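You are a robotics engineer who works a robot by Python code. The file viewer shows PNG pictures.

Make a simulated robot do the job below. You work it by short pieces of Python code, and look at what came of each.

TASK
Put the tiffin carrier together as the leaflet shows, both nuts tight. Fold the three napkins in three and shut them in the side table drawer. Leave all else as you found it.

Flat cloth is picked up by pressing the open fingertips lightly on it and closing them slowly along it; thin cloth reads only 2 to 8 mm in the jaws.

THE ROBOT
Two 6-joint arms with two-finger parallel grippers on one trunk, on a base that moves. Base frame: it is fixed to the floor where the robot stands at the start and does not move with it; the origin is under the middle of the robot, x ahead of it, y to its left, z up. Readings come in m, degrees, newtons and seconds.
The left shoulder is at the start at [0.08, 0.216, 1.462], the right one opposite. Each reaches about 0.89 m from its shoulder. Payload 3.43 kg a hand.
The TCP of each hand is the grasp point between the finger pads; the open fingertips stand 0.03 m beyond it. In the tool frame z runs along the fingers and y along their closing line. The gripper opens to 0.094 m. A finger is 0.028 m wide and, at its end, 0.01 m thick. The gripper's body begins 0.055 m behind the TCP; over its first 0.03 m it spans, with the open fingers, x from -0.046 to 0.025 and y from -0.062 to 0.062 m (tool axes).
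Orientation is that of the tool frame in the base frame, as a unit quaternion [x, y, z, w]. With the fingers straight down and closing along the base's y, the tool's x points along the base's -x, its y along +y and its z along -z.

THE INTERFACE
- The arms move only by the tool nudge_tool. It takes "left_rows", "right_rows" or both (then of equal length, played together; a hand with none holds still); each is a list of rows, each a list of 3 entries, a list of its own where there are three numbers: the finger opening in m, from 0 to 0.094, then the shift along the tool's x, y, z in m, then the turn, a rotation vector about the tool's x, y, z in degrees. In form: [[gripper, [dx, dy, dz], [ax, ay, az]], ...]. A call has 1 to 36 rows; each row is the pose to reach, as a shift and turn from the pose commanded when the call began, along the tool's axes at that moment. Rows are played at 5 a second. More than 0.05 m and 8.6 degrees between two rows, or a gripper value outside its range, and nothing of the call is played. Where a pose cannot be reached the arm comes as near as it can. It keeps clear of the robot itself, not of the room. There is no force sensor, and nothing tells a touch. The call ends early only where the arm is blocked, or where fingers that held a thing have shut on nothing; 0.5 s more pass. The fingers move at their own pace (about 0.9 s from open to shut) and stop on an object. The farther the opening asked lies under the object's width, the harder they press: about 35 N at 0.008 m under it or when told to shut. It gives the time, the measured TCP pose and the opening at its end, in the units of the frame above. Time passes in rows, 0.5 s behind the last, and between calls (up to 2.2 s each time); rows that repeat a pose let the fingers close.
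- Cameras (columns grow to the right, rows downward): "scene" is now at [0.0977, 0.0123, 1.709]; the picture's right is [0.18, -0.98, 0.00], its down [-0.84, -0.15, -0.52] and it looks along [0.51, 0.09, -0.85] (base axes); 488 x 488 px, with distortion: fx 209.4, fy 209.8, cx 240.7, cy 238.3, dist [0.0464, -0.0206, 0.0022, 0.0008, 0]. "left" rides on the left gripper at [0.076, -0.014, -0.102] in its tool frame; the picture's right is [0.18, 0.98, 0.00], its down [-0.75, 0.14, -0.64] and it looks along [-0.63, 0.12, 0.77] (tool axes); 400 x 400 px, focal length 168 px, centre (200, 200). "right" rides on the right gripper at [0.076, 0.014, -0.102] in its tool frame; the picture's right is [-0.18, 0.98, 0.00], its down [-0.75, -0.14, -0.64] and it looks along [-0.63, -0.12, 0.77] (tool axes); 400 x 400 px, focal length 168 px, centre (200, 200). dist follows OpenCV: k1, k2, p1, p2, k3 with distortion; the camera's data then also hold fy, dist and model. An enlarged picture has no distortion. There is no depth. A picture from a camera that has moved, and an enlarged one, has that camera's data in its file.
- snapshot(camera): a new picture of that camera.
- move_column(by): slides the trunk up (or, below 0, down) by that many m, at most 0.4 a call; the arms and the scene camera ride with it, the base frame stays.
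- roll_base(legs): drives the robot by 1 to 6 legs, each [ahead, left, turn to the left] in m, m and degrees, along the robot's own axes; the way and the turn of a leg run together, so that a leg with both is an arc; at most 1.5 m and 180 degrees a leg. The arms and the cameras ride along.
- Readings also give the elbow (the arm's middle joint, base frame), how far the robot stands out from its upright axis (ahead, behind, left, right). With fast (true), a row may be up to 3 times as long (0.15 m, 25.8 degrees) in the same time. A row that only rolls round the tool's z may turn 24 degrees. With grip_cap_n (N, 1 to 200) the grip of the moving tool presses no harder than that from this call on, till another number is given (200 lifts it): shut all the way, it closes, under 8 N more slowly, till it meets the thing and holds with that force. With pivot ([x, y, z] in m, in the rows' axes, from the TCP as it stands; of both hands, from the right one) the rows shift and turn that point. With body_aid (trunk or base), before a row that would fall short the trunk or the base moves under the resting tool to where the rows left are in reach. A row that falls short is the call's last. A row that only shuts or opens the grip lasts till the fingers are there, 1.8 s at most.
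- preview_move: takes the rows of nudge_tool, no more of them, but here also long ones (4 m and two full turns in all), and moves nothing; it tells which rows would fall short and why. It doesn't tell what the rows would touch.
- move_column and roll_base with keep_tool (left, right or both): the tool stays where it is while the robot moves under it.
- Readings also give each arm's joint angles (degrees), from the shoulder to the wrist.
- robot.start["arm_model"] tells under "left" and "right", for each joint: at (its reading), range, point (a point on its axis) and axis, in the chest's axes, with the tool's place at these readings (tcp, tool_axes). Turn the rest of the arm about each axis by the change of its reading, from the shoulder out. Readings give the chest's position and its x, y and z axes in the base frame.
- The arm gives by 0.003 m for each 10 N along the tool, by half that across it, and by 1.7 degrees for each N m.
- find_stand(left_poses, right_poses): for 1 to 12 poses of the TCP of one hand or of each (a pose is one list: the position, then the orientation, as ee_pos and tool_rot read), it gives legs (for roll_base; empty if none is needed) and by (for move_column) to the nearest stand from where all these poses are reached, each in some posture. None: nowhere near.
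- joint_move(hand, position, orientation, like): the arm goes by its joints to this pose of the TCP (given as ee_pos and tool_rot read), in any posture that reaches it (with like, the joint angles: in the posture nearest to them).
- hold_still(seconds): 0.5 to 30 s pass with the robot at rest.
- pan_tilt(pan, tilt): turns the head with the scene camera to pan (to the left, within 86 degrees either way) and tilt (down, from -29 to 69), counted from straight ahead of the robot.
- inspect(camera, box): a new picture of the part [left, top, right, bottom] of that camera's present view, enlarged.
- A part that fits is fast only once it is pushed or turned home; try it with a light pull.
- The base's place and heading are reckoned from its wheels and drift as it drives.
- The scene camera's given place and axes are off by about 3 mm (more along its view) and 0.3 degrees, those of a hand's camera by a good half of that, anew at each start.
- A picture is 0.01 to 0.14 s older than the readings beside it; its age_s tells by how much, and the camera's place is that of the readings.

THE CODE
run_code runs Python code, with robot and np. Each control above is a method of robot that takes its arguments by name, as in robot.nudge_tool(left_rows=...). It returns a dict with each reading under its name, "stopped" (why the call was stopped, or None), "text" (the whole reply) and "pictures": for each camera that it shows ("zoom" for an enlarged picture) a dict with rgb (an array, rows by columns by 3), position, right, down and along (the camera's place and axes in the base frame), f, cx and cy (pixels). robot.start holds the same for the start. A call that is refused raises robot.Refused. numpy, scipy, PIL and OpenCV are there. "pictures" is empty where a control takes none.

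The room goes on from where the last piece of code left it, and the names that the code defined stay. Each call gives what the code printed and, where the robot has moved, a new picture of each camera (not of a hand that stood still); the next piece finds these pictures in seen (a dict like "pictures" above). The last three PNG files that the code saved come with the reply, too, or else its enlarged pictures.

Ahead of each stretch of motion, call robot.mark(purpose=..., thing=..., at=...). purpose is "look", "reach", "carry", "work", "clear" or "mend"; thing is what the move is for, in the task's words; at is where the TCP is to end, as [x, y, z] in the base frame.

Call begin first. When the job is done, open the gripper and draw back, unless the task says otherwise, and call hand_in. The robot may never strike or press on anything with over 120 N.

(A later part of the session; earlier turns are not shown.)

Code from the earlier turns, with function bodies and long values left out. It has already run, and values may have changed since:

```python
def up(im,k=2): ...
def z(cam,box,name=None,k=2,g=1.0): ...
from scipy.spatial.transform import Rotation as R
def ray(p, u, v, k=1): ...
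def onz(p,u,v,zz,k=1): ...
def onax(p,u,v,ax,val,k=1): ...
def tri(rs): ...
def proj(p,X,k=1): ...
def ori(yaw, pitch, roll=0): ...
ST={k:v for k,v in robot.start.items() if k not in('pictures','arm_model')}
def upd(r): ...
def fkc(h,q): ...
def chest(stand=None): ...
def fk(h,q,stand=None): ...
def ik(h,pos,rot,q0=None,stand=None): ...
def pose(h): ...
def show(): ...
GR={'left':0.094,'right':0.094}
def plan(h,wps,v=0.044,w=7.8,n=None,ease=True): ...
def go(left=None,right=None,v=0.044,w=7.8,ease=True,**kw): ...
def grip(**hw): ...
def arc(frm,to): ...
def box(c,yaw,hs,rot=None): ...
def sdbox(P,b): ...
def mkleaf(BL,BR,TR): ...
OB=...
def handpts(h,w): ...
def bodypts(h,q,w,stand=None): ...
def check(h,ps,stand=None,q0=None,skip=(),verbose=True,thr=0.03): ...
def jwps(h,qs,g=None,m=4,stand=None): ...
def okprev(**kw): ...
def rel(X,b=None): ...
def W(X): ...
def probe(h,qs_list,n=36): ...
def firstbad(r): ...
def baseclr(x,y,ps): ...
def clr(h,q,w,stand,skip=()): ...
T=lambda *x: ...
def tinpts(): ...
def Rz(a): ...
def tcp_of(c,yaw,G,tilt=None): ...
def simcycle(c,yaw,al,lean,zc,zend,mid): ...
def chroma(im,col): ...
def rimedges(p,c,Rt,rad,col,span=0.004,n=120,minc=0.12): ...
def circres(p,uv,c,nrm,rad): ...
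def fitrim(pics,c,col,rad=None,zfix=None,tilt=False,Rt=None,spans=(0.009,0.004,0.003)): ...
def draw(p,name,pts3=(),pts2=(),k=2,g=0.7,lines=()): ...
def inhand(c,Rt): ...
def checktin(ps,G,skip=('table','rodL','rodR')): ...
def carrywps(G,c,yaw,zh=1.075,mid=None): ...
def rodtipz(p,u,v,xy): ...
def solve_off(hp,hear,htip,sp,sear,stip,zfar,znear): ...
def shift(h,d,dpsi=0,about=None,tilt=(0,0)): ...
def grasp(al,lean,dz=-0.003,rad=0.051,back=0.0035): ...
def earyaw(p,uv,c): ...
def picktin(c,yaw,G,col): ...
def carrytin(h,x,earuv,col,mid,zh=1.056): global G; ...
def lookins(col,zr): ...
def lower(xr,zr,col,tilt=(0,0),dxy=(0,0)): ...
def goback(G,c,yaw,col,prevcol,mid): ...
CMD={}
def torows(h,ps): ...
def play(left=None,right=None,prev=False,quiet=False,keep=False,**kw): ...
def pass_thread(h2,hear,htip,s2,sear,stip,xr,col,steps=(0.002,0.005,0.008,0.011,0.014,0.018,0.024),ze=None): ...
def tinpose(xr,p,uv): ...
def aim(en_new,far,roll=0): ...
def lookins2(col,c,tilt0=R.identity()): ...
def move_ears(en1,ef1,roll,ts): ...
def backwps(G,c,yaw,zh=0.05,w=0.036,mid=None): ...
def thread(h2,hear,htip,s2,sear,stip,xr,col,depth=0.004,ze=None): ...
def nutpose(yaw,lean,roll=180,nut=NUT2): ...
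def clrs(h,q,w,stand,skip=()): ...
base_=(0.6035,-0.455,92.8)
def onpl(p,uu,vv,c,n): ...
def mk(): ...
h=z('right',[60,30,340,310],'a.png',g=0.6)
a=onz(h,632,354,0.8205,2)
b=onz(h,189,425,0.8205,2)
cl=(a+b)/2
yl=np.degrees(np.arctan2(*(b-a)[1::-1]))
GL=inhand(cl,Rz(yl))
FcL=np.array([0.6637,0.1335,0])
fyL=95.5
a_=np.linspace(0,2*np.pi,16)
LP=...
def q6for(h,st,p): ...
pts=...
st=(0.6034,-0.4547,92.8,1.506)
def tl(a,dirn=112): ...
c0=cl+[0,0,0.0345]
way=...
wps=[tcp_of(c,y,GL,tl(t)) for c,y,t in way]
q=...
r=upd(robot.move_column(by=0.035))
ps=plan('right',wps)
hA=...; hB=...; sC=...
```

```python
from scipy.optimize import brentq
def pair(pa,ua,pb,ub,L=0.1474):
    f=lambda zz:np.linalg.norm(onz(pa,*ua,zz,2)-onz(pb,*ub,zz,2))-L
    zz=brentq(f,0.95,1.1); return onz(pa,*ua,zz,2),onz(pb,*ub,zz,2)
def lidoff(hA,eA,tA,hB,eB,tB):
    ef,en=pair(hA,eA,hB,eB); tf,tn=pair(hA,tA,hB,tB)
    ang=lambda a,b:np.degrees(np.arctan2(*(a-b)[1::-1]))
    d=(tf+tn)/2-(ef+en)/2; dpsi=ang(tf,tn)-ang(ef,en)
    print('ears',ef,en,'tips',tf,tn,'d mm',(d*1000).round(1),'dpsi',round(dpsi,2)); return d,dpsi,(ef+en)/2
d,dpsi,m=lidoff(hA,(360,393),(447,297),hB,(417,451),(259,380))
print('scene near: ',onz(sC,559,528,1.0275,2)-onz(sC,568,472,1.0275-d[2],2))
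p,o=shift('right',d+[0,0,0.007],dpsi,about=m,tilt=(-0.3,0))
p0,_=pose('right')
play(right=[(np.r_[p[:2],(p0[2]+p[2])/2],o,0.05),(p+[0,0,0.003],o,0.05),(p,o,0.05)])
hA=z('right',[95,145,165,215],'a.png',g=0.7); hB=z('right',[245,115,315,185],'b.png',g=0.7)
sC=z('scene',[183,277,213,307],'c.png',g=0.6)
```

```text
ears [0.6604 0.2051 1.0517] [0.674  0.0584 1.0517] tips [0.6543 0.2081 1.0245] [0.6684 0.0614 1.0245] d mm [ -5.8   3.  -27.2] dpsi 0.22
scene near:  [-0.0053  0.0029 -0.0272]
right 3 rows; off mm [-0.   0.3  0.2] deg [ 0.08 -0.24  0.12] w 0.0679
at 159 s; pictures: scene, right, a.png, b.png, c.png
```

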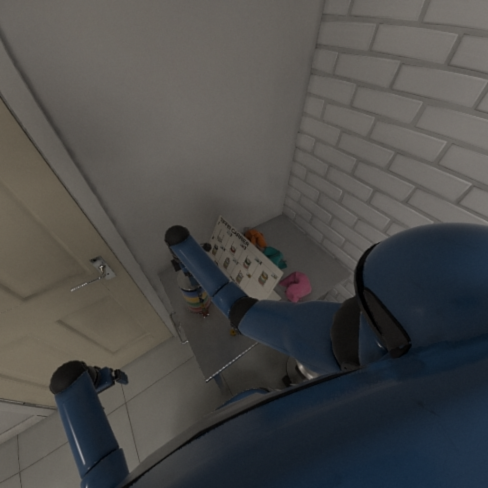

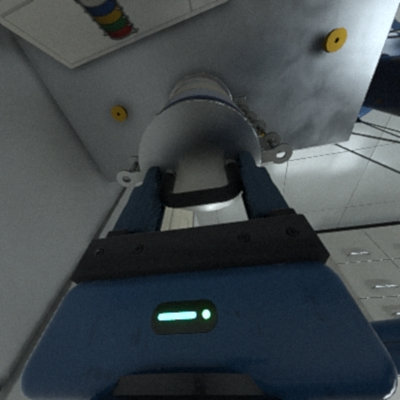

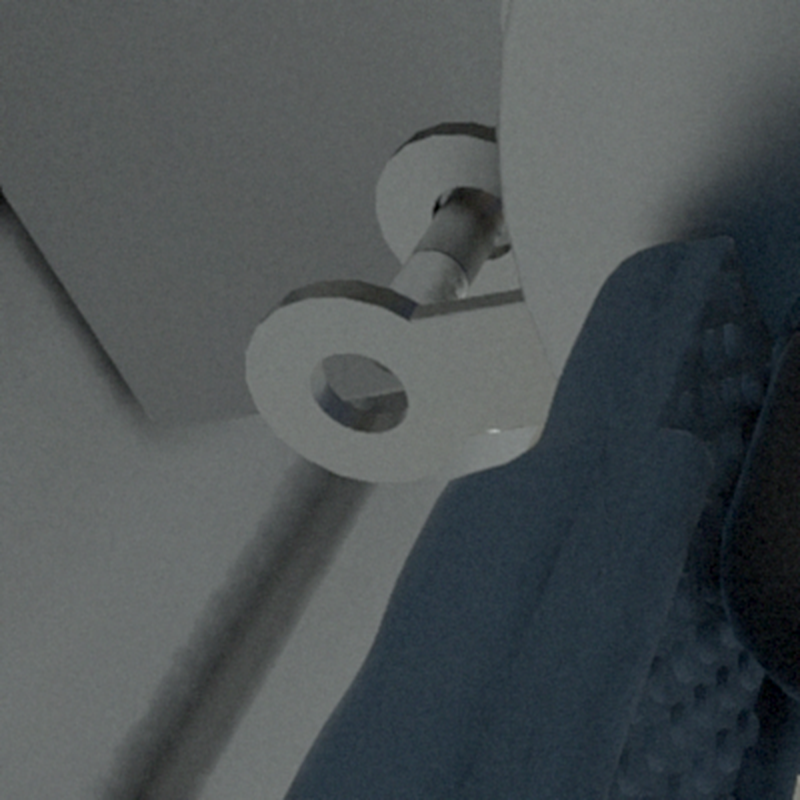

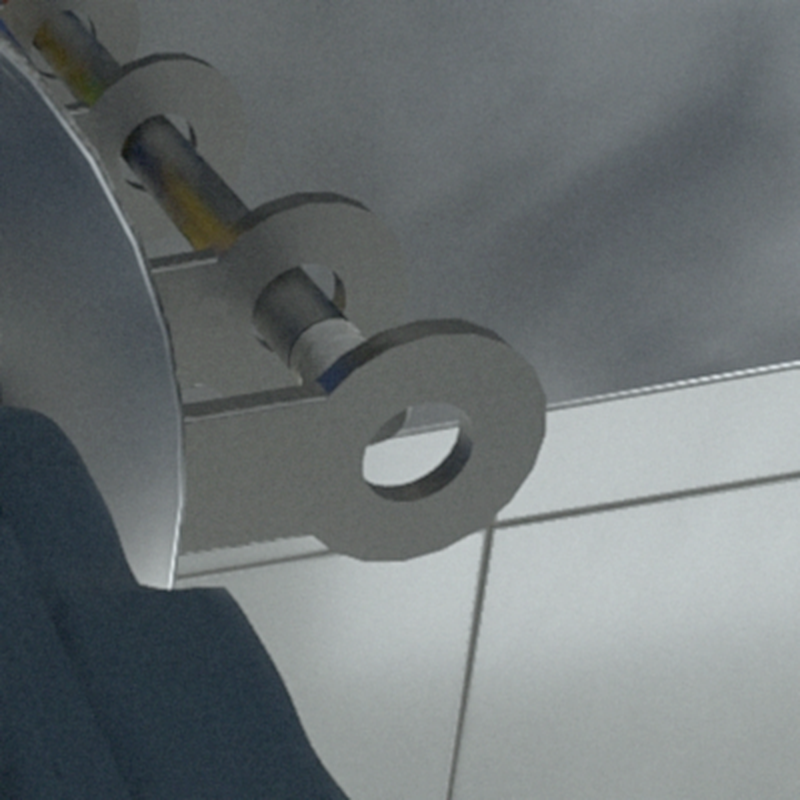

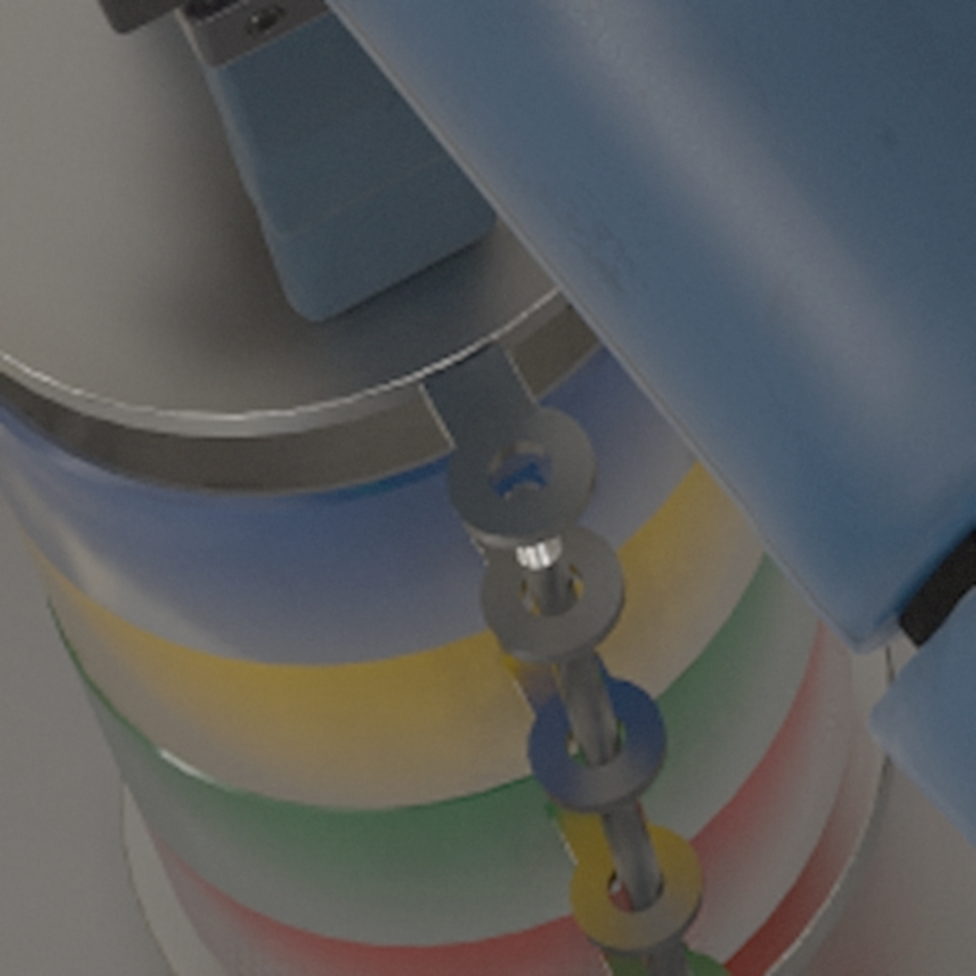

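```python
ef,en=pair(hA,(360,393),hB,(417,451)); print(ef,en)
print('thread ends',onz(hA,441,270,1.0125,2),onz(hB,325,350,1.0125,2),'blue ears',onz(hA,468,213,1.0,2),onz(hB,292,303,1.0,2))
print(proj(hA,[[0.6543,0.2081,zz] for zz in(1.0,1.0125,1.0245,1.0315)],2),proj(hB,[[0.6684,0.0614,zz] for zz in(1.0,1.0125,1.0245,1.0315)],2))
```

```text
[0.6544 0.2082 1.0317] [0.6685 0.0615 1.0317]
thread ends [0.6556 0.2067 1.0125] [0.6689 0.0623 1.0125] blue ears [0.6551 0.208  1.    ] [0.6682 0.061  1.    ]
[[470.1558 220.7759]
 [430.8349 283.565 ]
 [388.949  350.45  ]
 [362.3713 392.8901]] [[288.175  300.8796]
 [334.6222 354.8919]
 [384.647  413.0645]
 [416.6864 450.3223]]
at 159 s; pictures: none, as the robot has not moved
```

```python
p,o=shift('right',[0.0003,-0.0001,0],-0.1,about=(ef+en)/2)
play(right=[(p-[0,0,k],o,0.05) for k in(0.003,0.006,0.009,0.013)])
hA=z('right',[95,145,165,215],'a.png',g=0.7); hB=z('right',[245,115,315,185],'b.png',g=0.7)
```

```text
right 4 rows; off mm [-0.3 -0.7 -0.4] deg [0.  0.  0.1] w 0.0679
at 160 s; pictures: scene, right, a.png, b.png
```

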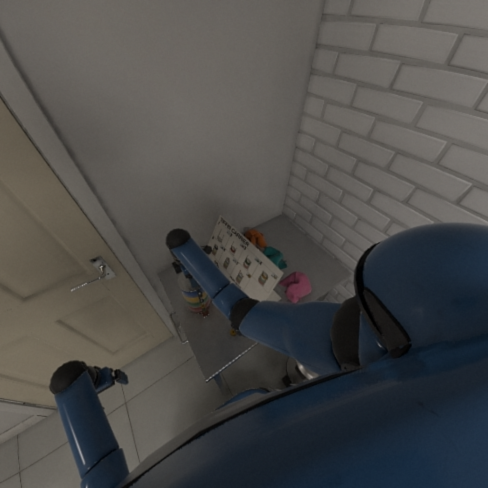

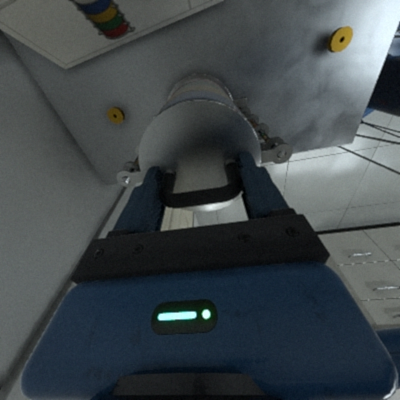

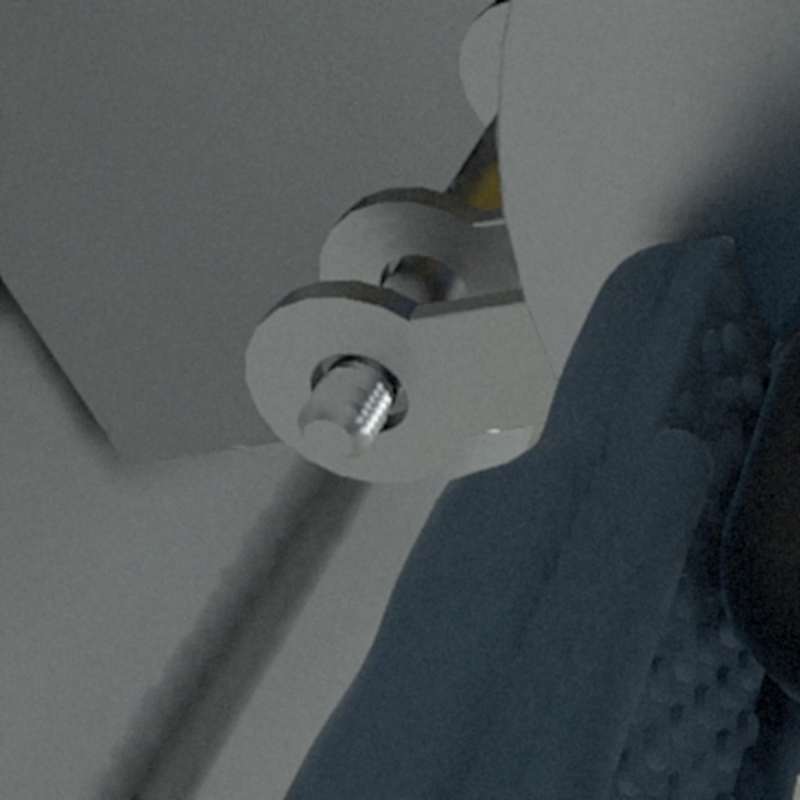

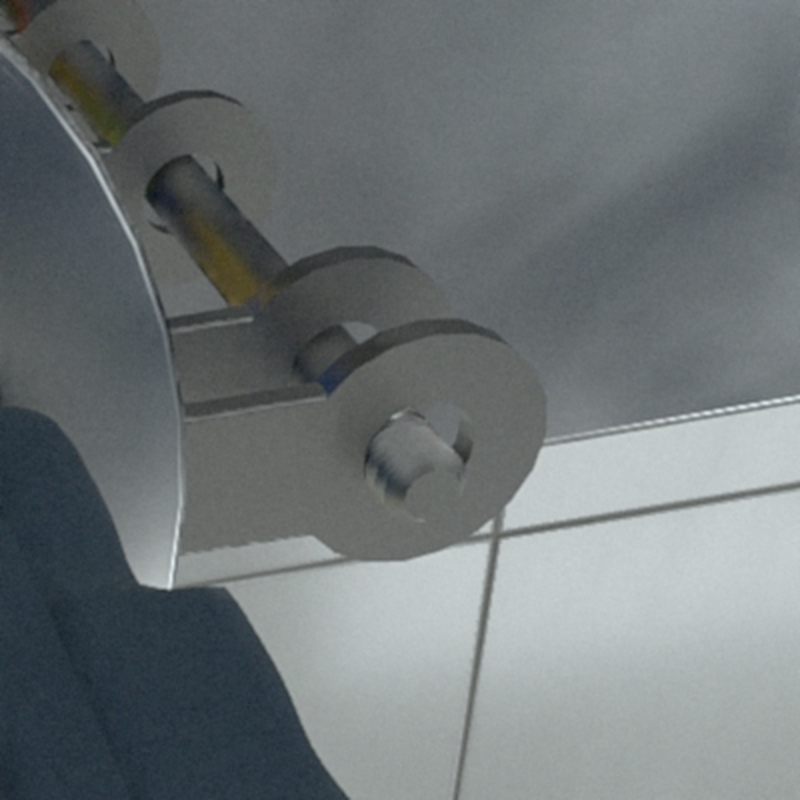

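```python
print(onz(hA,356,388,1.0185,2)-onz(hA,360,393,1.0185,2),onz(hB,403,452,1.0185,2)-onz(hB,417,451,1.0185,2))
p,o=shift('right',[0.0001,0.0007,0])
play(right=[(p-[0,0,k],o,0.05) for k in(0.001,0.004,0.007,0.009,0.0105)])
hA=z('right',[95,145,165,215],'a.png',g=0.7); hB=z('right',[245,115,315,185],'b.png',g=0.7)
print(pair(hA,(360,393),hB,(417,451)))
sC=z('scene',[172,265,222,315],'c.png',g=0.6)
```

```text
[0.0005 0.0002 0.    ] [0.     0.0011 0.    ]
right 5 rows; off mm [-0.1  0.9  4.7] deg [-0.11 -0.12 -0.  ] w 0.0679
(array([0.6545, 0.209 , 1.0124]), array([0.6685, 0.0623, 1.0124]))
at 161 s; pictures: scene, right, a.png, b.png, c.png
```

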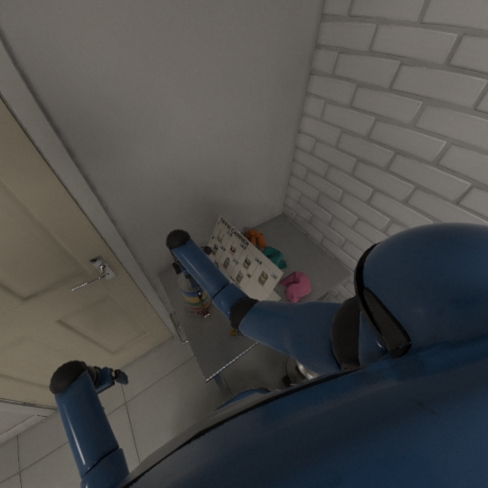

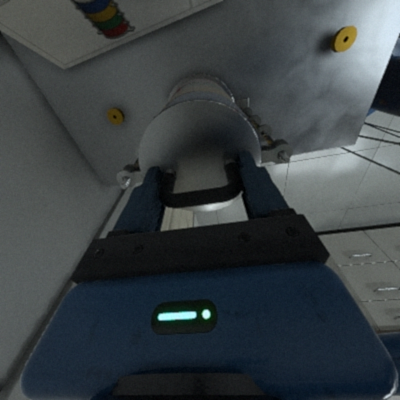

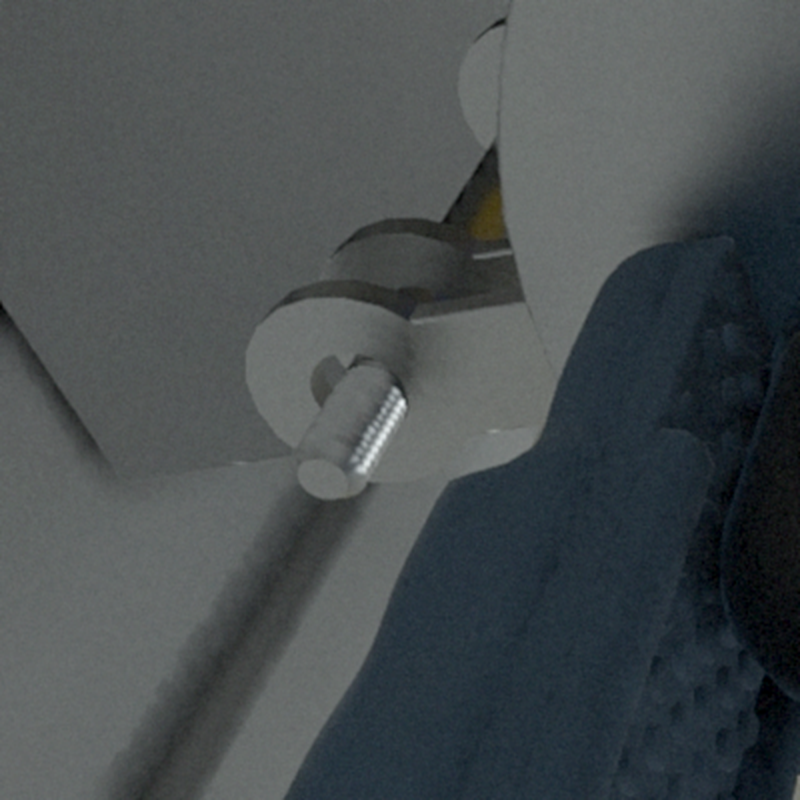

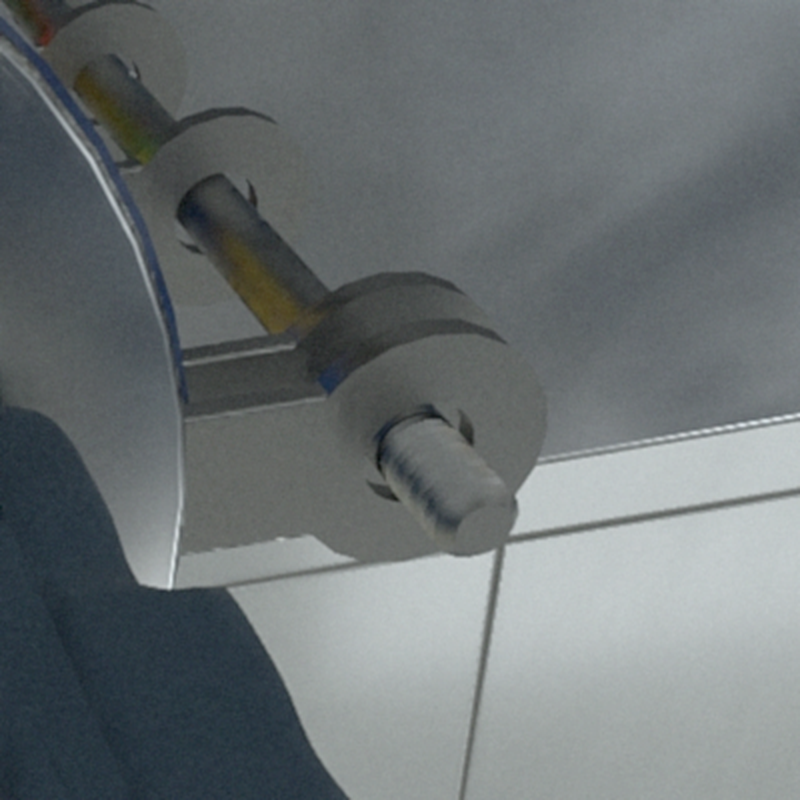

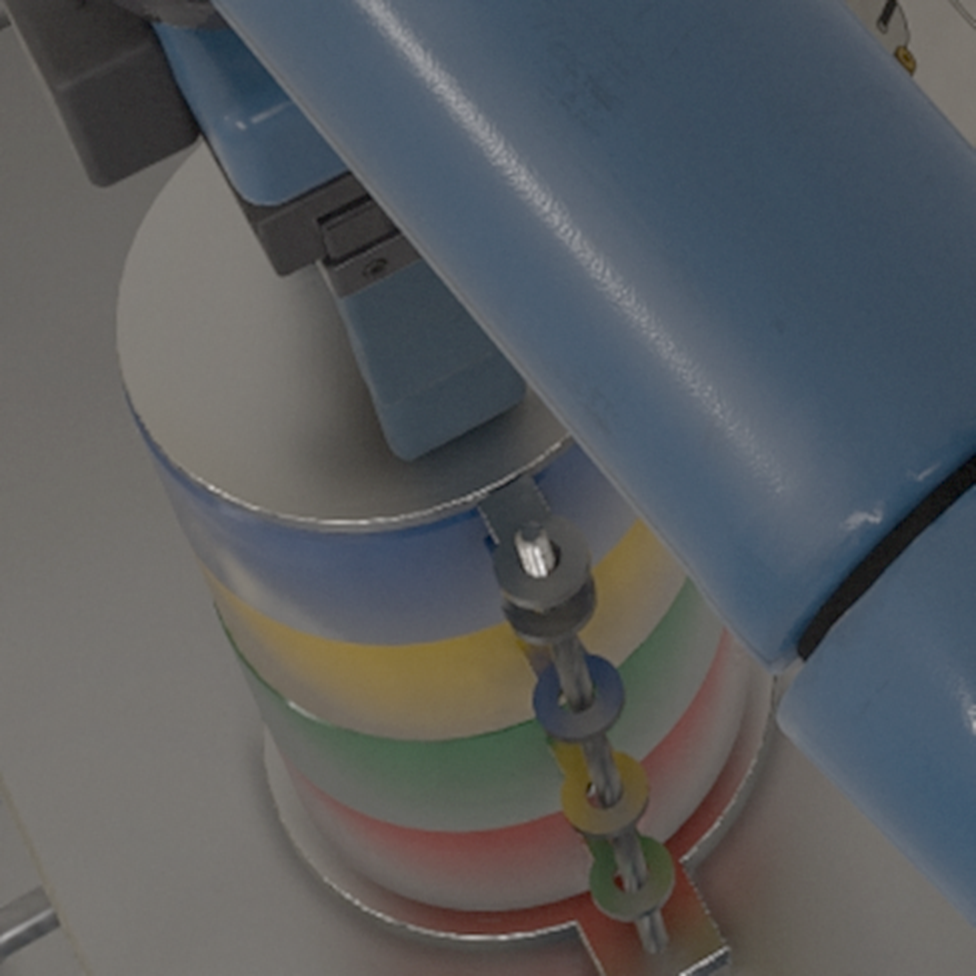

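```python
OB['stack']=box((0.6615,0.135,0.915),0,(0.05,0.05,0.097)); OB['handle']=box((0.6615,0.135,1.034),95.5,(0.034,0.006,0.023)); OB.pop('lid',None)
OB['rodR']=box((0.6685,0.0615,0.922),0,(0.01,0.01,0.103));OB['rodL']=box((0.6547,0.208,0.922),0,(0.01,0.01,0.103))
hN=z('right',[85,85,145,145],'a.png',g=0.7)
NUT1=np.array([0.6776,0.2816,0.838])
def nutgrip(n,yaw,lean,roll=0):
    t=np.radians(lean); zt_=0.8215+0.03*np.cos(t)+0.014*np.sin(t)
    return np.r_[n[:2]-Rz(yaw).apply([(zt_-0.831)*np.tan(t),0,0])[:2],zt_],ori(yaw,lean,roll)
for zc in(1.24,1.27,1.30):
  for yaw,lean in[(145,8),(145,12),(135,12),(140,16)]:
    p,o=nutgrip(NUT1,yaw,lean); q,e=ik('right',p,o,[-10,60,0,30,0,-80,-40],base_+(zc,)); print(zc,yaw,lean,round(e,4),q.round(0),clrs('right',q,0.04,base_+(zc,)))
```

```text
1.24 145 8 0.0 [ -7.  55.   0.  40.   6. -90. -45.] {'hand-rodL': 0.014, 'hand-stack': 0.023, 'fore-rodR': 0.016, 'fore-rodL': 0.013, 'fore-stack': -0.006, 'fore-handle': 0.015}
1.24 145 12 0.0 [ -6.  52.   0.  47.   9. -90. -45.] {'hand-rodL': 0.015, 'hand-stack': 0.022, 'fore-rodR': 0.024, 'fore-rodL': 0.022, 'fore-stack': -0.007, 'fore-handle': 0.024}
1.24 135 12 0.0 [ -7.  50.   0.  49.   7. -90. -35.] {'hand-rodL': 0.006, 'hand-stack': 0.008, 'fore-rodR': 0.021, 'fore-rodL': 0.016, 'fore-stack': -0.012, 'fore-handle': 0.019}
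1.24 140 16 0.0 [ -6.  48.   0.  53.  11. -89. -41.] {'hand-rodL': 0.012, 'hand-stack': 0.015, 'fore-rodR': 0.031, 'fore-rodL': 0.025, 'fore-stack': -0.006, 'fore-handle': 0.031}
1.27 145 8 0.0 [ -7.  56.   0.  33.   6. -83. -45.] {'hand-rodL': 0.014, 'hand-stack': 0.023, 'fore-rodR': 0.024, 'fore-rodL': 0.015, 'fore-stack': 0.005, 'fore-handle': 0.015}
1.27 145 12 0.0 [ -6.  52.   0.  41.   9. -84. -46.] {'hand-rodL': 0.015, 'hand-stack': 0.022, 'fore-rodR': 0.027, 'fore-rodL': 0.023, 'fore-stack': 0.001, 'fore-handle': 0.024}
1.27 135 12 0.0 [ -7.  50.   0.  44.   7. -85. -35.] {'hand-rodL': 0.006, 'hand-stack': 0.008, 'fore-rodR': 0.023, 'fore-rodL': 0.017, 'fore-stack': -0.003, 'fore-handle': 0.019}
1.27 140 16 0.0 [ -6.  48.   0.  49.  11. -84. -42.] {'hand-rodL': 0.012, 'hand-stack': 0.015, 'fore-rodR': 0.031, 'fore-rodL': 0.025, 'fore-stack': -0.001, 'fore-handle': 0.031}
1.3 145 8 0.0 [ -7.  61.   0.  18.   6. -73. -46.] {'hand-rodL': 0.014, 'hand-stack': 0.023, 'fore-rodL': 0.019, 'fore-stack': 0.019, 'fore-handle': 0.017}
1.3 145 12 0.0 [ -6.  53.   0.  33.   9. -78. -47.] {'hand-rodL': 0.015, 'hand-stack': 0.022, 'fore-rodR': 0.037, 'fore-rodL': 0.024, 'fore-stack': 0.009, 'fore-handle': 0.024}
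1.3 135 12 0.0 [ -7.  51.   0.  37.   7. -78. -36.] {'hand-rodL': 0.006, 'hand-stack': 0.008, 'fore-rodR': 0.03, 'fore-rodL': 0.017, 'fore-stack': 0.004, 'fore-handle': 0.019}
1.3 140 16 0.0 [ -6.  48.   0.  42.  11. -79. -43.] {'hand-rodL': 0.012, 'hand-stack': 0.015, 'fore-rodR': 0.035, 'fore-rodL': 0.025, 'fore-stack': 0.004, 'fore-handle': 0.031}
at 161 s; pictures: a.png
```

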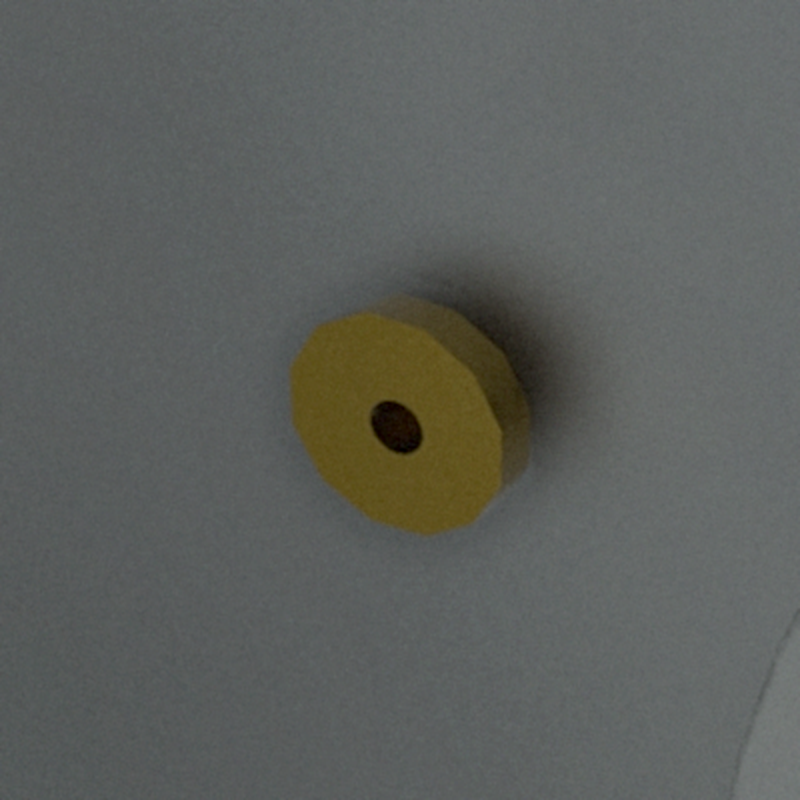

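```python
print(OB.keys()); print(GR,CMD)
show()
s=robot.snapshot(camera='scene'); 
from PIL import Image
Image.fromarray(s['pictures']['scene']['rgb']).resize((976,976)).save('/tmp/s.png')
s2=robot.snapshot(camera='right'); 
Image.fromarray(s2['pictures']['right']['rgb']).resize((800,800)).save('/tmp/r.png')
```

```text
dict_keys(['table', 'leaf', 'counter', 'wallB', 'wallL', 'rodR', 'rodL', 'pink', 'teal', 'orange', 'stack', 'strut', 'nutS', 'handle'])
{'left': 0.094, 'right': 0.05} {'right': None}
left [ 0.2877 -0.0594  0.9091] z [-0.005  0.013 -1.   ] y [-0.999 -0.048  0.004] w 0.094 q [13.6, -2.7, 0.0, 94.1, 0.0, -90.7, -13.7] elb [0.379, -0.367, 1.143]
right [0.6604 0.134  1.0517] z [ 0.006  0.002 -1.   ] y [ 0.102 -0.995 -0.002] w 0.0679 q [-14.5, 28.6, 0.0, 77.0, -0.4, -105.6, -78.5] elb [0.753, -0.168, 1.207]
base [0.6035, -0.4563, 92.8] chest [0.6036, -0.4554, 1.507] out [0.63, 0.36, 0.37, 0.33] t 161.2
at 161 s; pictures: s.png, r.png
```

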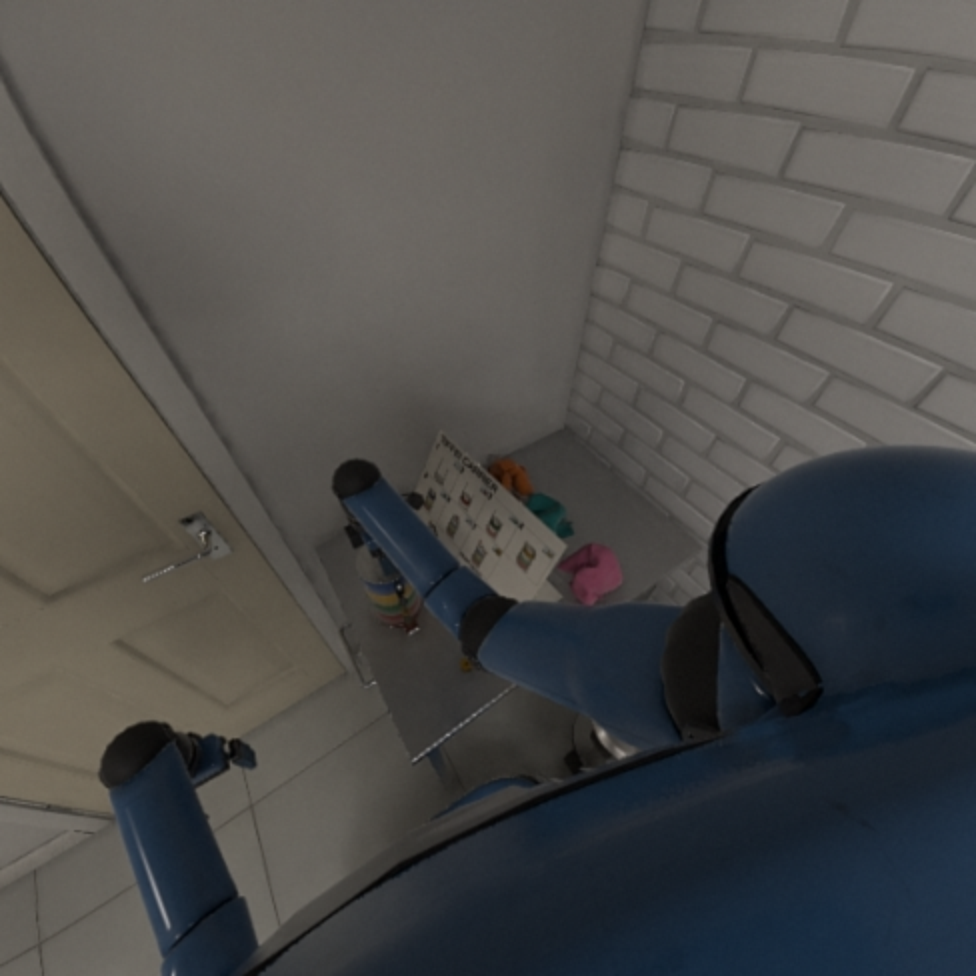

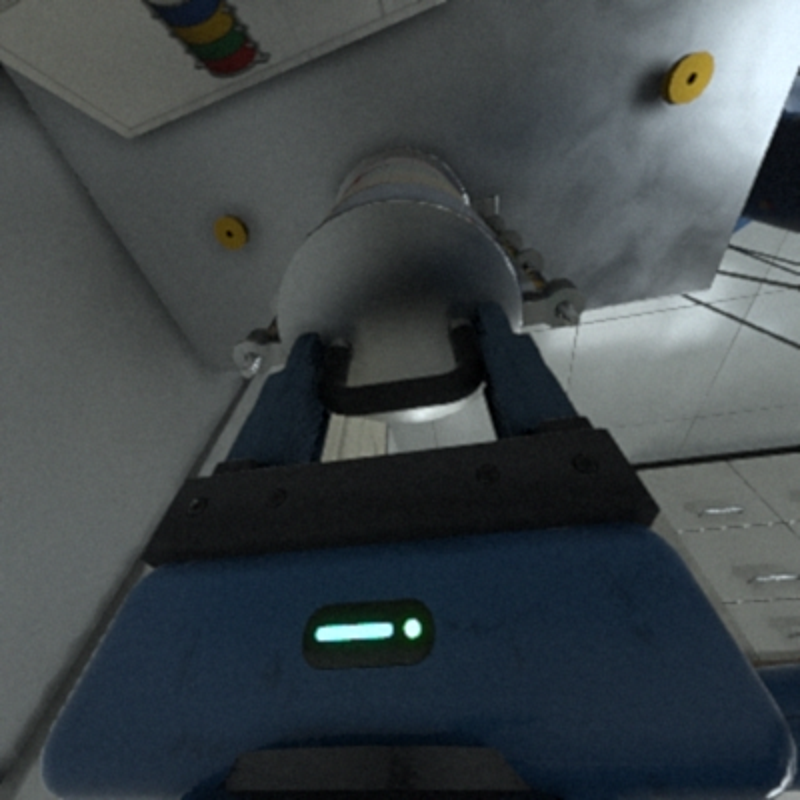

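```python
for k,v in OB.items(): print(k,v)
bx,by,bh=ST['robot x, y, heading']
for roll in (0,180):
  for yaw in (140,150,160,170):
    for lean in (10,14,18):
      for zc in (1.29,1.31,1.33):
        p,r=nutgrip(NUT1,yaw,lean,roll); st=(bx,by,bh,zc)
        q,e=ik('right',p,r,[-7,55,0,30,6,-75,-46 if roll==0 else 134],st)
        if e<0.001 and q[3]>14:
            c=clrs('right',q,0.04,st)
            if min(c.values())>0.014: print(roll,yaw,lean,zc,q.round(0),c)
```

```text
table (array([0.977, 0.149, 0.8  ]), array([[ 0.994 , -0.1097,  0.    ],
       [ 0.1097,  0.994 ,  0.    ],
       [ 0.    ,  0.    ,  1.    ]]), array([0.425, 0.277, 0.02 ]))
leaf (array([0.8678, 0.1546, 0.9535]), array([[ 0.8497, -0.1975,  0.4889],
       [ 0.1712,  0.9803,  0.0985],
       [-0.4987,  0.    ,  0.8668]]), array([0.003 , 0.2114, 0.1517]))
counter (array([ 1.252, -1.513,  0.45 ]), array([[ 0.9934, -0.1149,  0.    ],
       [ 0.1149,  0.9934,  0.    ],
       [ 0.    ,  0.    ,  1.    ]]), array([0.315, 1.   , 0.45 ]))
wallB (array([1.5, 0.2, 1.2]), array([[ 0.994 , -0.1097,  0.    ],
       [ 0.1097,  0.994 ,  0.    ],
       [ 0.    ,  0.    ,  1.    ]]), array([0.1, 3. , 1.2]))
wallL (array([0.9 , 0.53, 1.2 ]), array([[ 0.994 , -0.1097,  0.    ],
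       [ 0.1097,  0.994 ,  0.    ],
       [ 0.    ,  0.    ,  1.    ]]), array([3. , 0.1, 1.2]))
rodR (array([0.6685, 0.0615, 0.922 ]), array([[1., 0., 0.],
       [0., 1., 0.],
       [0., 0., 1.]]), array([0.01 , 0.01 , 0.103]))
rodL (array([0.6547, 0.208 , 0.922 ]), array([[1., 0., 0.],
       [0., 1., 0.],
       [0., 0., 1.]]), array([0.01 , 0.01 , 0.103]))
pink (array([1.125, 0.   , 0.85 ]), array([[1., 0., 0.],
       [0., 1., 0.],
       [0., 0., 1.]]), array([0.065, 0.075, 0.035]))
teal (array([1.105, 0.175, 0.85 ]), array([[1., 0., 0.],
       [0., 1., 0.],
       [0., 0., 1.]]), array([0.06 , 0.08 , 0.032]))
orange (array([1.08 , 0.345, 0.85 ]), array([[1., 0., 0.],
       [0., 1., 0.],
       [0., 0., 1.]]), array([0.06 , 0.085, 0.032]))
stack (array([0.6615, 0.135 , 0.915 ]), array([[1., 0., 0.],
       [0., 1., 0.],
       [0., 0., 1.]]), array([0.05 , 0.05 , 0.097]))
strut (array([0.93, 0.15, 0.9 ]), array([[ 0.9803, -0.1977,  0.    ],
       [ 0.1977,  0.9803,  0.    ],
       [ 0.    ,  0.    ,  1.    ]]), array([0.05, 0.14, 0.08]))
nutS (array([ 0.745, -0.072,  0.83 ]), array([[1., 0., 0.],
       [0., 1., 0.],
       [0., 0., 1.]]), array([0.013, 0.013, 0.01 ]))
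handle (array([0.6615, 0.135 , 1.034 ]), array([[-0.0958, -0.9954,  0.    ],
       [ 0.9954, -0.0958,  0.    ],
       [ 0.    ,  0.    ,  1.    ]]), array([0.034, 0.006, 0.023]))
0 160 18 1.29 [ -4.  53.   0.  34.  16. -79. -65.] {'hand-leaf': 0.019, 'hand-rodL': 0.015, 'hand-stack': 0.03, 'fore-stack': 0.017}
0 160 18 1.31 [ -4.  55.   0.  26.  17. -73. -67.] {'hand-leaf': 0.019, 'hand-rodL': 0.015, 'hand-stack': 0.03, 'fore-stack': 0.022}
180 160 10 1.29 [ -6.  62.   0.  17.   9. -74. 117.] {'hand-rodL': 0.019, 'hand-stack': 0.029, 'fore-rodL': 0.028, 'fore-stack': 0.02, 'fore-handle': 0.027}
180 160 14 1.29 [ -5.  56.   0.  28.  13. -78. 116.] {'hand-leaf': 0.039, 'hand-rodL': 0.015, 'hand-stack': 0.029, 'fore-rodL': 0.036, 'fore-stack': 0.015, 'fore-handle': 0.037}
180 170 18 1.29 [ -3.  60.   0.  19.  18. -75. 102.] {'hand-leaf': 0.035, 'hand-rodL': 0.015, 'hand-stack': 0.04, 'fore-stack': 0.027}
at 161 s; pictures: none, as the robot has not moved
```

```python
pg,rg=nutgrip(NUT1,156,14,0); st=(bx,by,bh,1.297)
q,e=ik('right',pg,rg,[-7,55,0,30,6,-75,-46],st); print(q.round(0),e,clrs('right',q,0.045,st))
p0,r0=pose('right')
ph=pg+[0,0,0.21+0.035]
ps=plan('right',[(p0+[0,0,0.045],r0,0.088),((p0+ph)/2+[0,0,0.03],None,0.07),(ph,rg,0.048)])
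GR['right']=0.088
ps=plan('right',[(p0+[0,0,0.045],r0,0.088),((p0+ph)/2+[0,0,0.033],ori(172,6,0),0.075),(ph,rg,0.048)],v=0.035)
GR['right']=0.05
Q,_,_=check('right',ps); okprev(right=ps)
for dz in (0.05,0.1,0.15,0.21):
    print(dz,clrs('right',Q[-1],0.048,(bx,by,bh,1.507-dz)),clrs('left',ST['left_joint angles'],0.094,(bx,by,bh,1.507-dz)))
lf=z('scene',[190,205,295,310],'/tmp/a.png',k=2)
```

```text
[ -5.  55.   0.  29.  12. -77. -60.] 2.796913974769003e-13 {'hand-leaf': 0.033, 'hand-rodL': 0.014, 'hand-stack': 0.026, 'fore-rodL': 0.035, 'fore-stack': 0.014, 'fore-handle': 0.035}
right 8 rows, ik err 0.0 q end [ -5.  53.   0.  40.  12. -86. -58.] min [ -15.   29.    0.   40.   -0. -113.  -79.] max [ -5.  53.   0.  82.  12. -86. -58.] step 9.0
   near: {('hand', 'rodR'): (0.016, 0), ('hand', 'rodL'): (0.016, 0), ('hand', 'stack'): (0.026, 0), ('hand', 'handle'): (0.011, 0)}
8 rows: every row is in reach
0.05 {'hand-rodL': 0.028} {}
0.1 {'hand-rodL': 0.028} {}
0.15 {'hand-rodL': 0.013, 'hand-stack': 0.032} {}
0.21 {'hand-rodL': 0.013, 'hand-stack': 0.025, 'fore-stack': 0.036, 'fore-handle': 0.039} {}
at 161 s; pictures: scene, a.png
```

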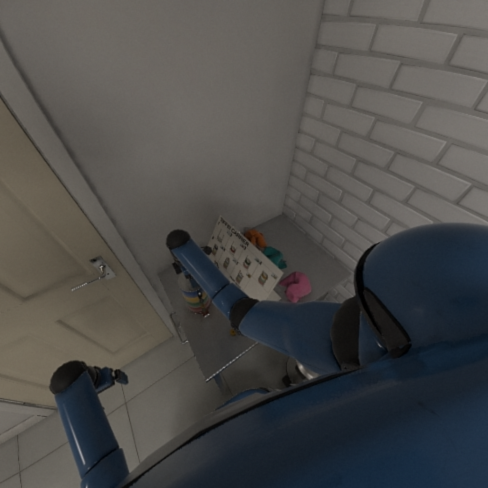

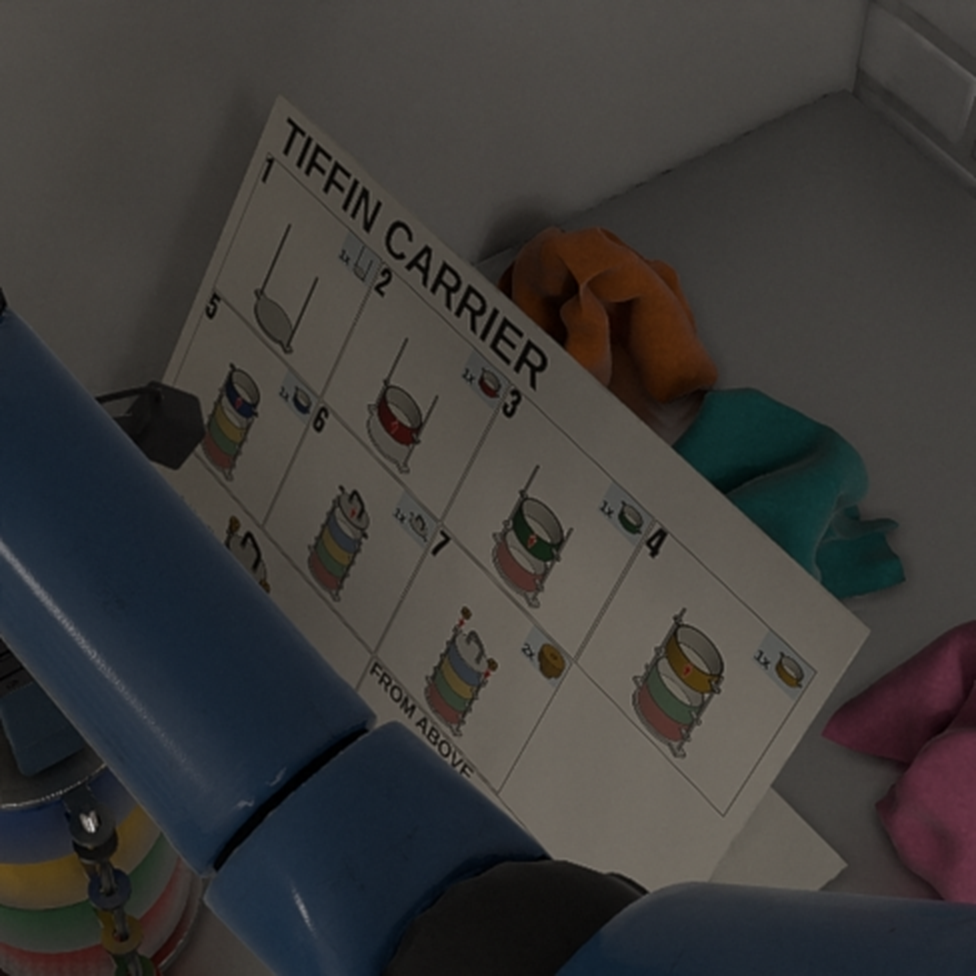

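```python
robot.mark(purpose='clear',thing='tiffin carrier lid',at=(p0+[0,0,0.045]).round(3).tolist())
grip(right=0.088)
p0,r0=pose('right'); print(p0)
robot.mark(purpose='reach',thing='nut',at=pg.round(3).tolist())
ps=plan('right',[(p0+[0,0,0.05],r0,0.088),((p0+ph)/2+[0,0,0.036],ori(172,6,0),0.075),(ph,rg,0.048)],v=0.035)
play(right=ps)
upd(robot.move_column(by=-0.13)); show()
s=robot.snapshot(camera='right')['pictures']['right']; print(proj(s,[NUT1,[0.6545,0.208,1.0245]]))
```

```text
{'right': 0.0877} None
[0.6596 0.1342 1.0501]
right 8 rows; off mm [ 1.6 -0.6 -2.5] deg [-0.27  0.16 -0.28] w 0.0476
left [ 0.2875 -0.059   0.7793] z [-0.004  0.01  -1.   ] y [-0.999 -0.048  0.004] w 0.094 q [13.6, -2.7, 0.0, 94.2, 0.0, -90.9, -13.7] elb [0.379, -0.367, 1.013]
right [0.6843 0.2785 0.9667] z [-0.224  0.101 -0.969] y [-0.41  -0.912 -0.   ] w 0.0476 q [-4.9, 52.1, 0.0, 41.3, 12.1, -86.0, -58.1] elb [0.773, -0.058, 1.184]
base [0.6035, -0.4563, 92.8] chest [0.6034, -0.4549, 1.3766] out [0.78, 0.36, 0.37, 0.33] t 166.2
[[197.786  115.9813]
 [359.7672 259.4115]]
at 166 s; pictures: scene, right, left
```

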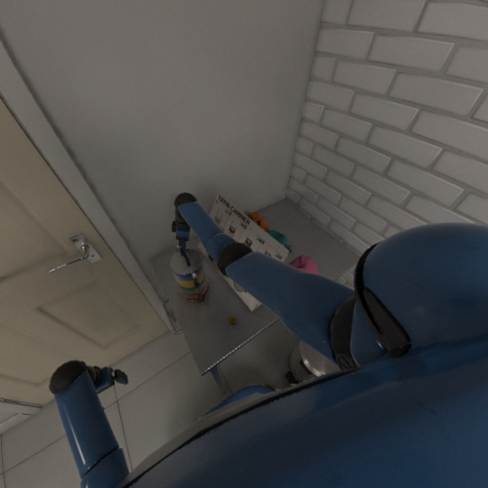

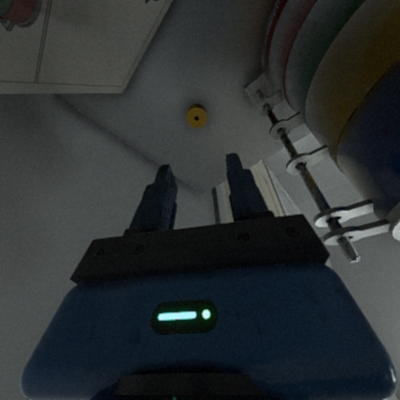

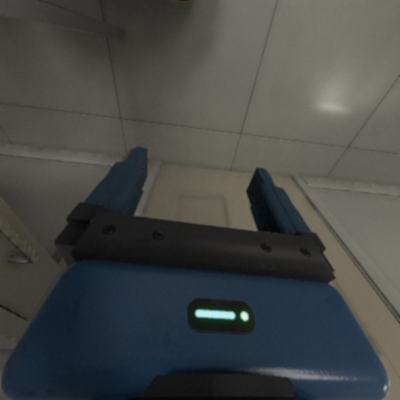

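```python
a1=z('right',[165,85,230,150],'/tmp/a.png',k=2,g=0.7)
b1=z('right',[295,180,395,280],'/tmp/b.png',k=2,g=0.7)
print(proj(a1,[NUT1],2),proj(b1,[[0.6545,0.208,1.0245],[0.6545,0.208,1.012]],2))
c1=z('scene',[150,190,270,310],'/tmp/c.png',k=2,g=0.8)
```

```text
[[404.0481 381.7166]] [[518.8276 635.8628]
 [406.8258 448.0704]]
at 166 s; pictures: a.png, b.png, c.png
```

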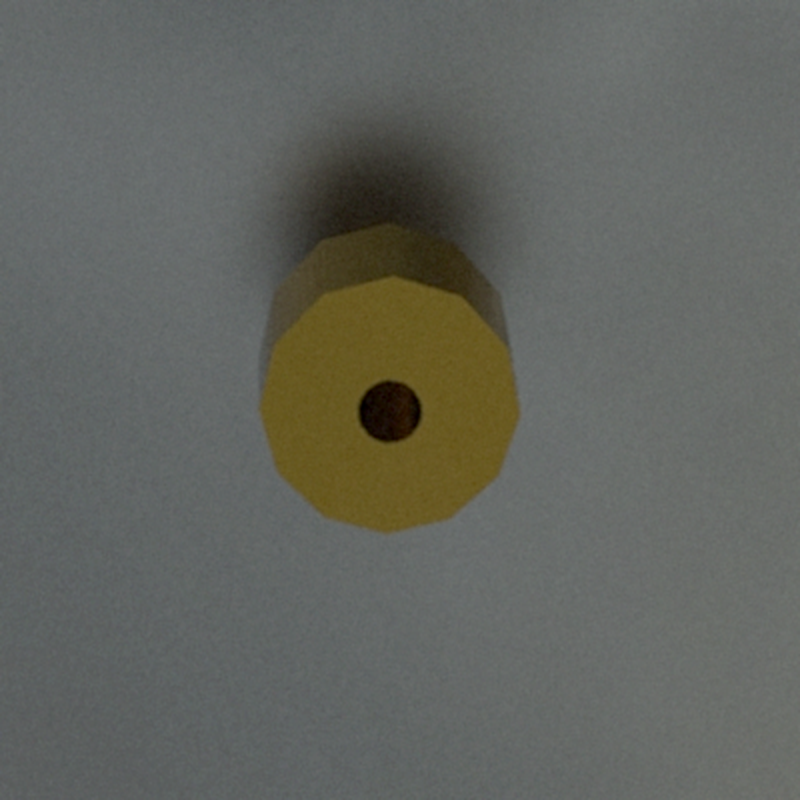

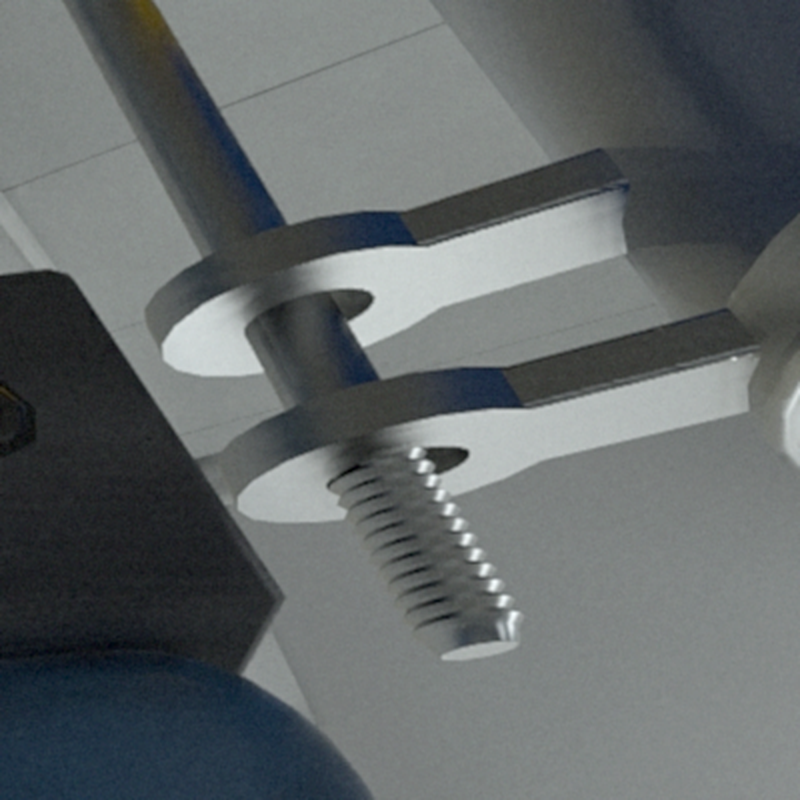

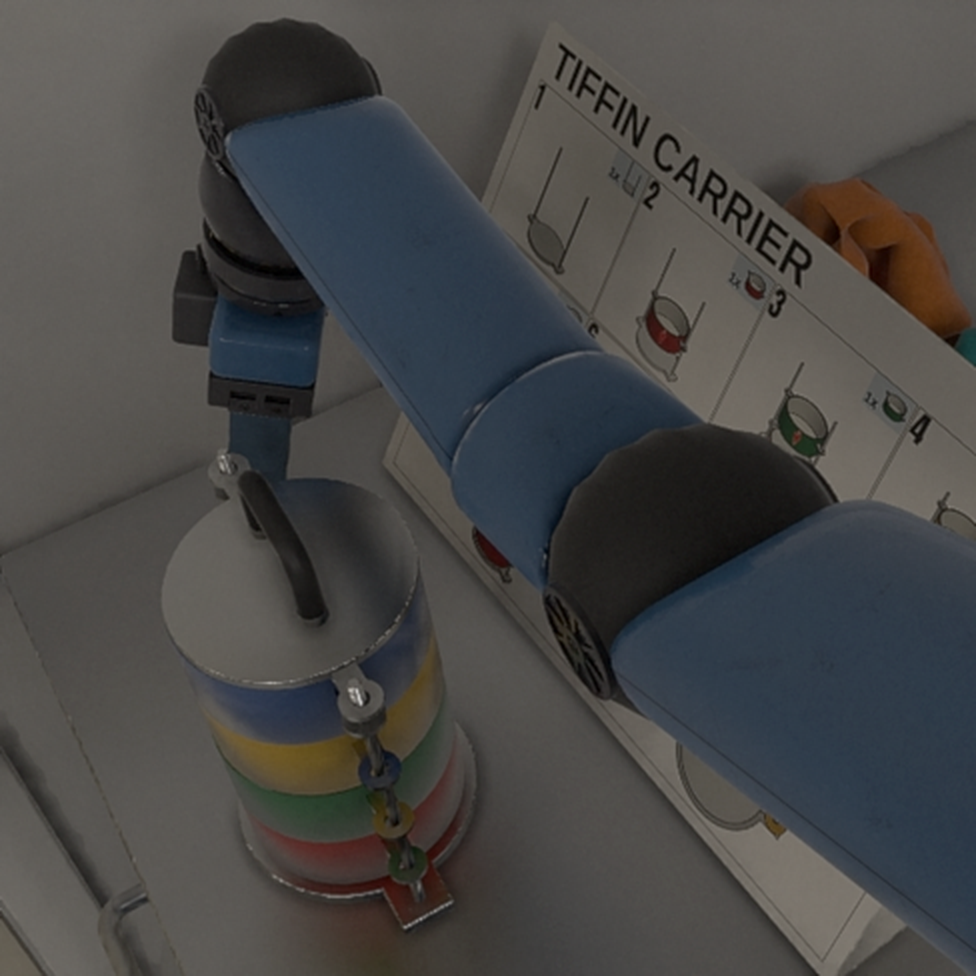

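```python
n1=onz(a1,390,411,0.838,2); print(n1, onz(b1,480,651,1.0245,2))
upd(robot.move_column(by=-0.08)); show()
s=robot.snapshot(camera='right')['pictures']['right']; u,v=proj(s,[n1])[0]; 
a2=z('right',[int(u)-45,int(v)-45,int(u)+45,int(v)+45],'/tmp/a.png',k=2,g=0.7); print(proj(a2,[n1],2))
c2=z('scene',[140,190,270,320],'/tmp/c.png',k=2,g=0.8)
```

```text
[0.676  0.2845 0.838 ] [0.6519 0.2098 1.0245]
left [ 0.2876 -0.0585  0.6995] z [-0.004  0.01  -1.   ] y [-0.999 -0.048  0.004] w 0.094 q [13.6, -2.7, 0.0, 94.4, 0.0, -91.0, -13.7] elb [0.378, -0.366, 0.932]
right [0.6841 0.2788 0.8874] z [-0.224  0.099 -0.969] y [-0.41  -0.912  0.002] w 0.0476 q [-4.9, 52.2, 0.0, 41.4, 12.1, -86.1, -58.0] elb [0.773, -0.058, 1.103]
base [0.6035, -0.4563, 92.8] chest [0.6035, -0.4548, 1.2959] out [0.78, 0.36, 0.37, 0.33] t 167.7
[[404.4287 401.3735]]
at 168 s; pictures: scene, right, left, a.png, c.png
```

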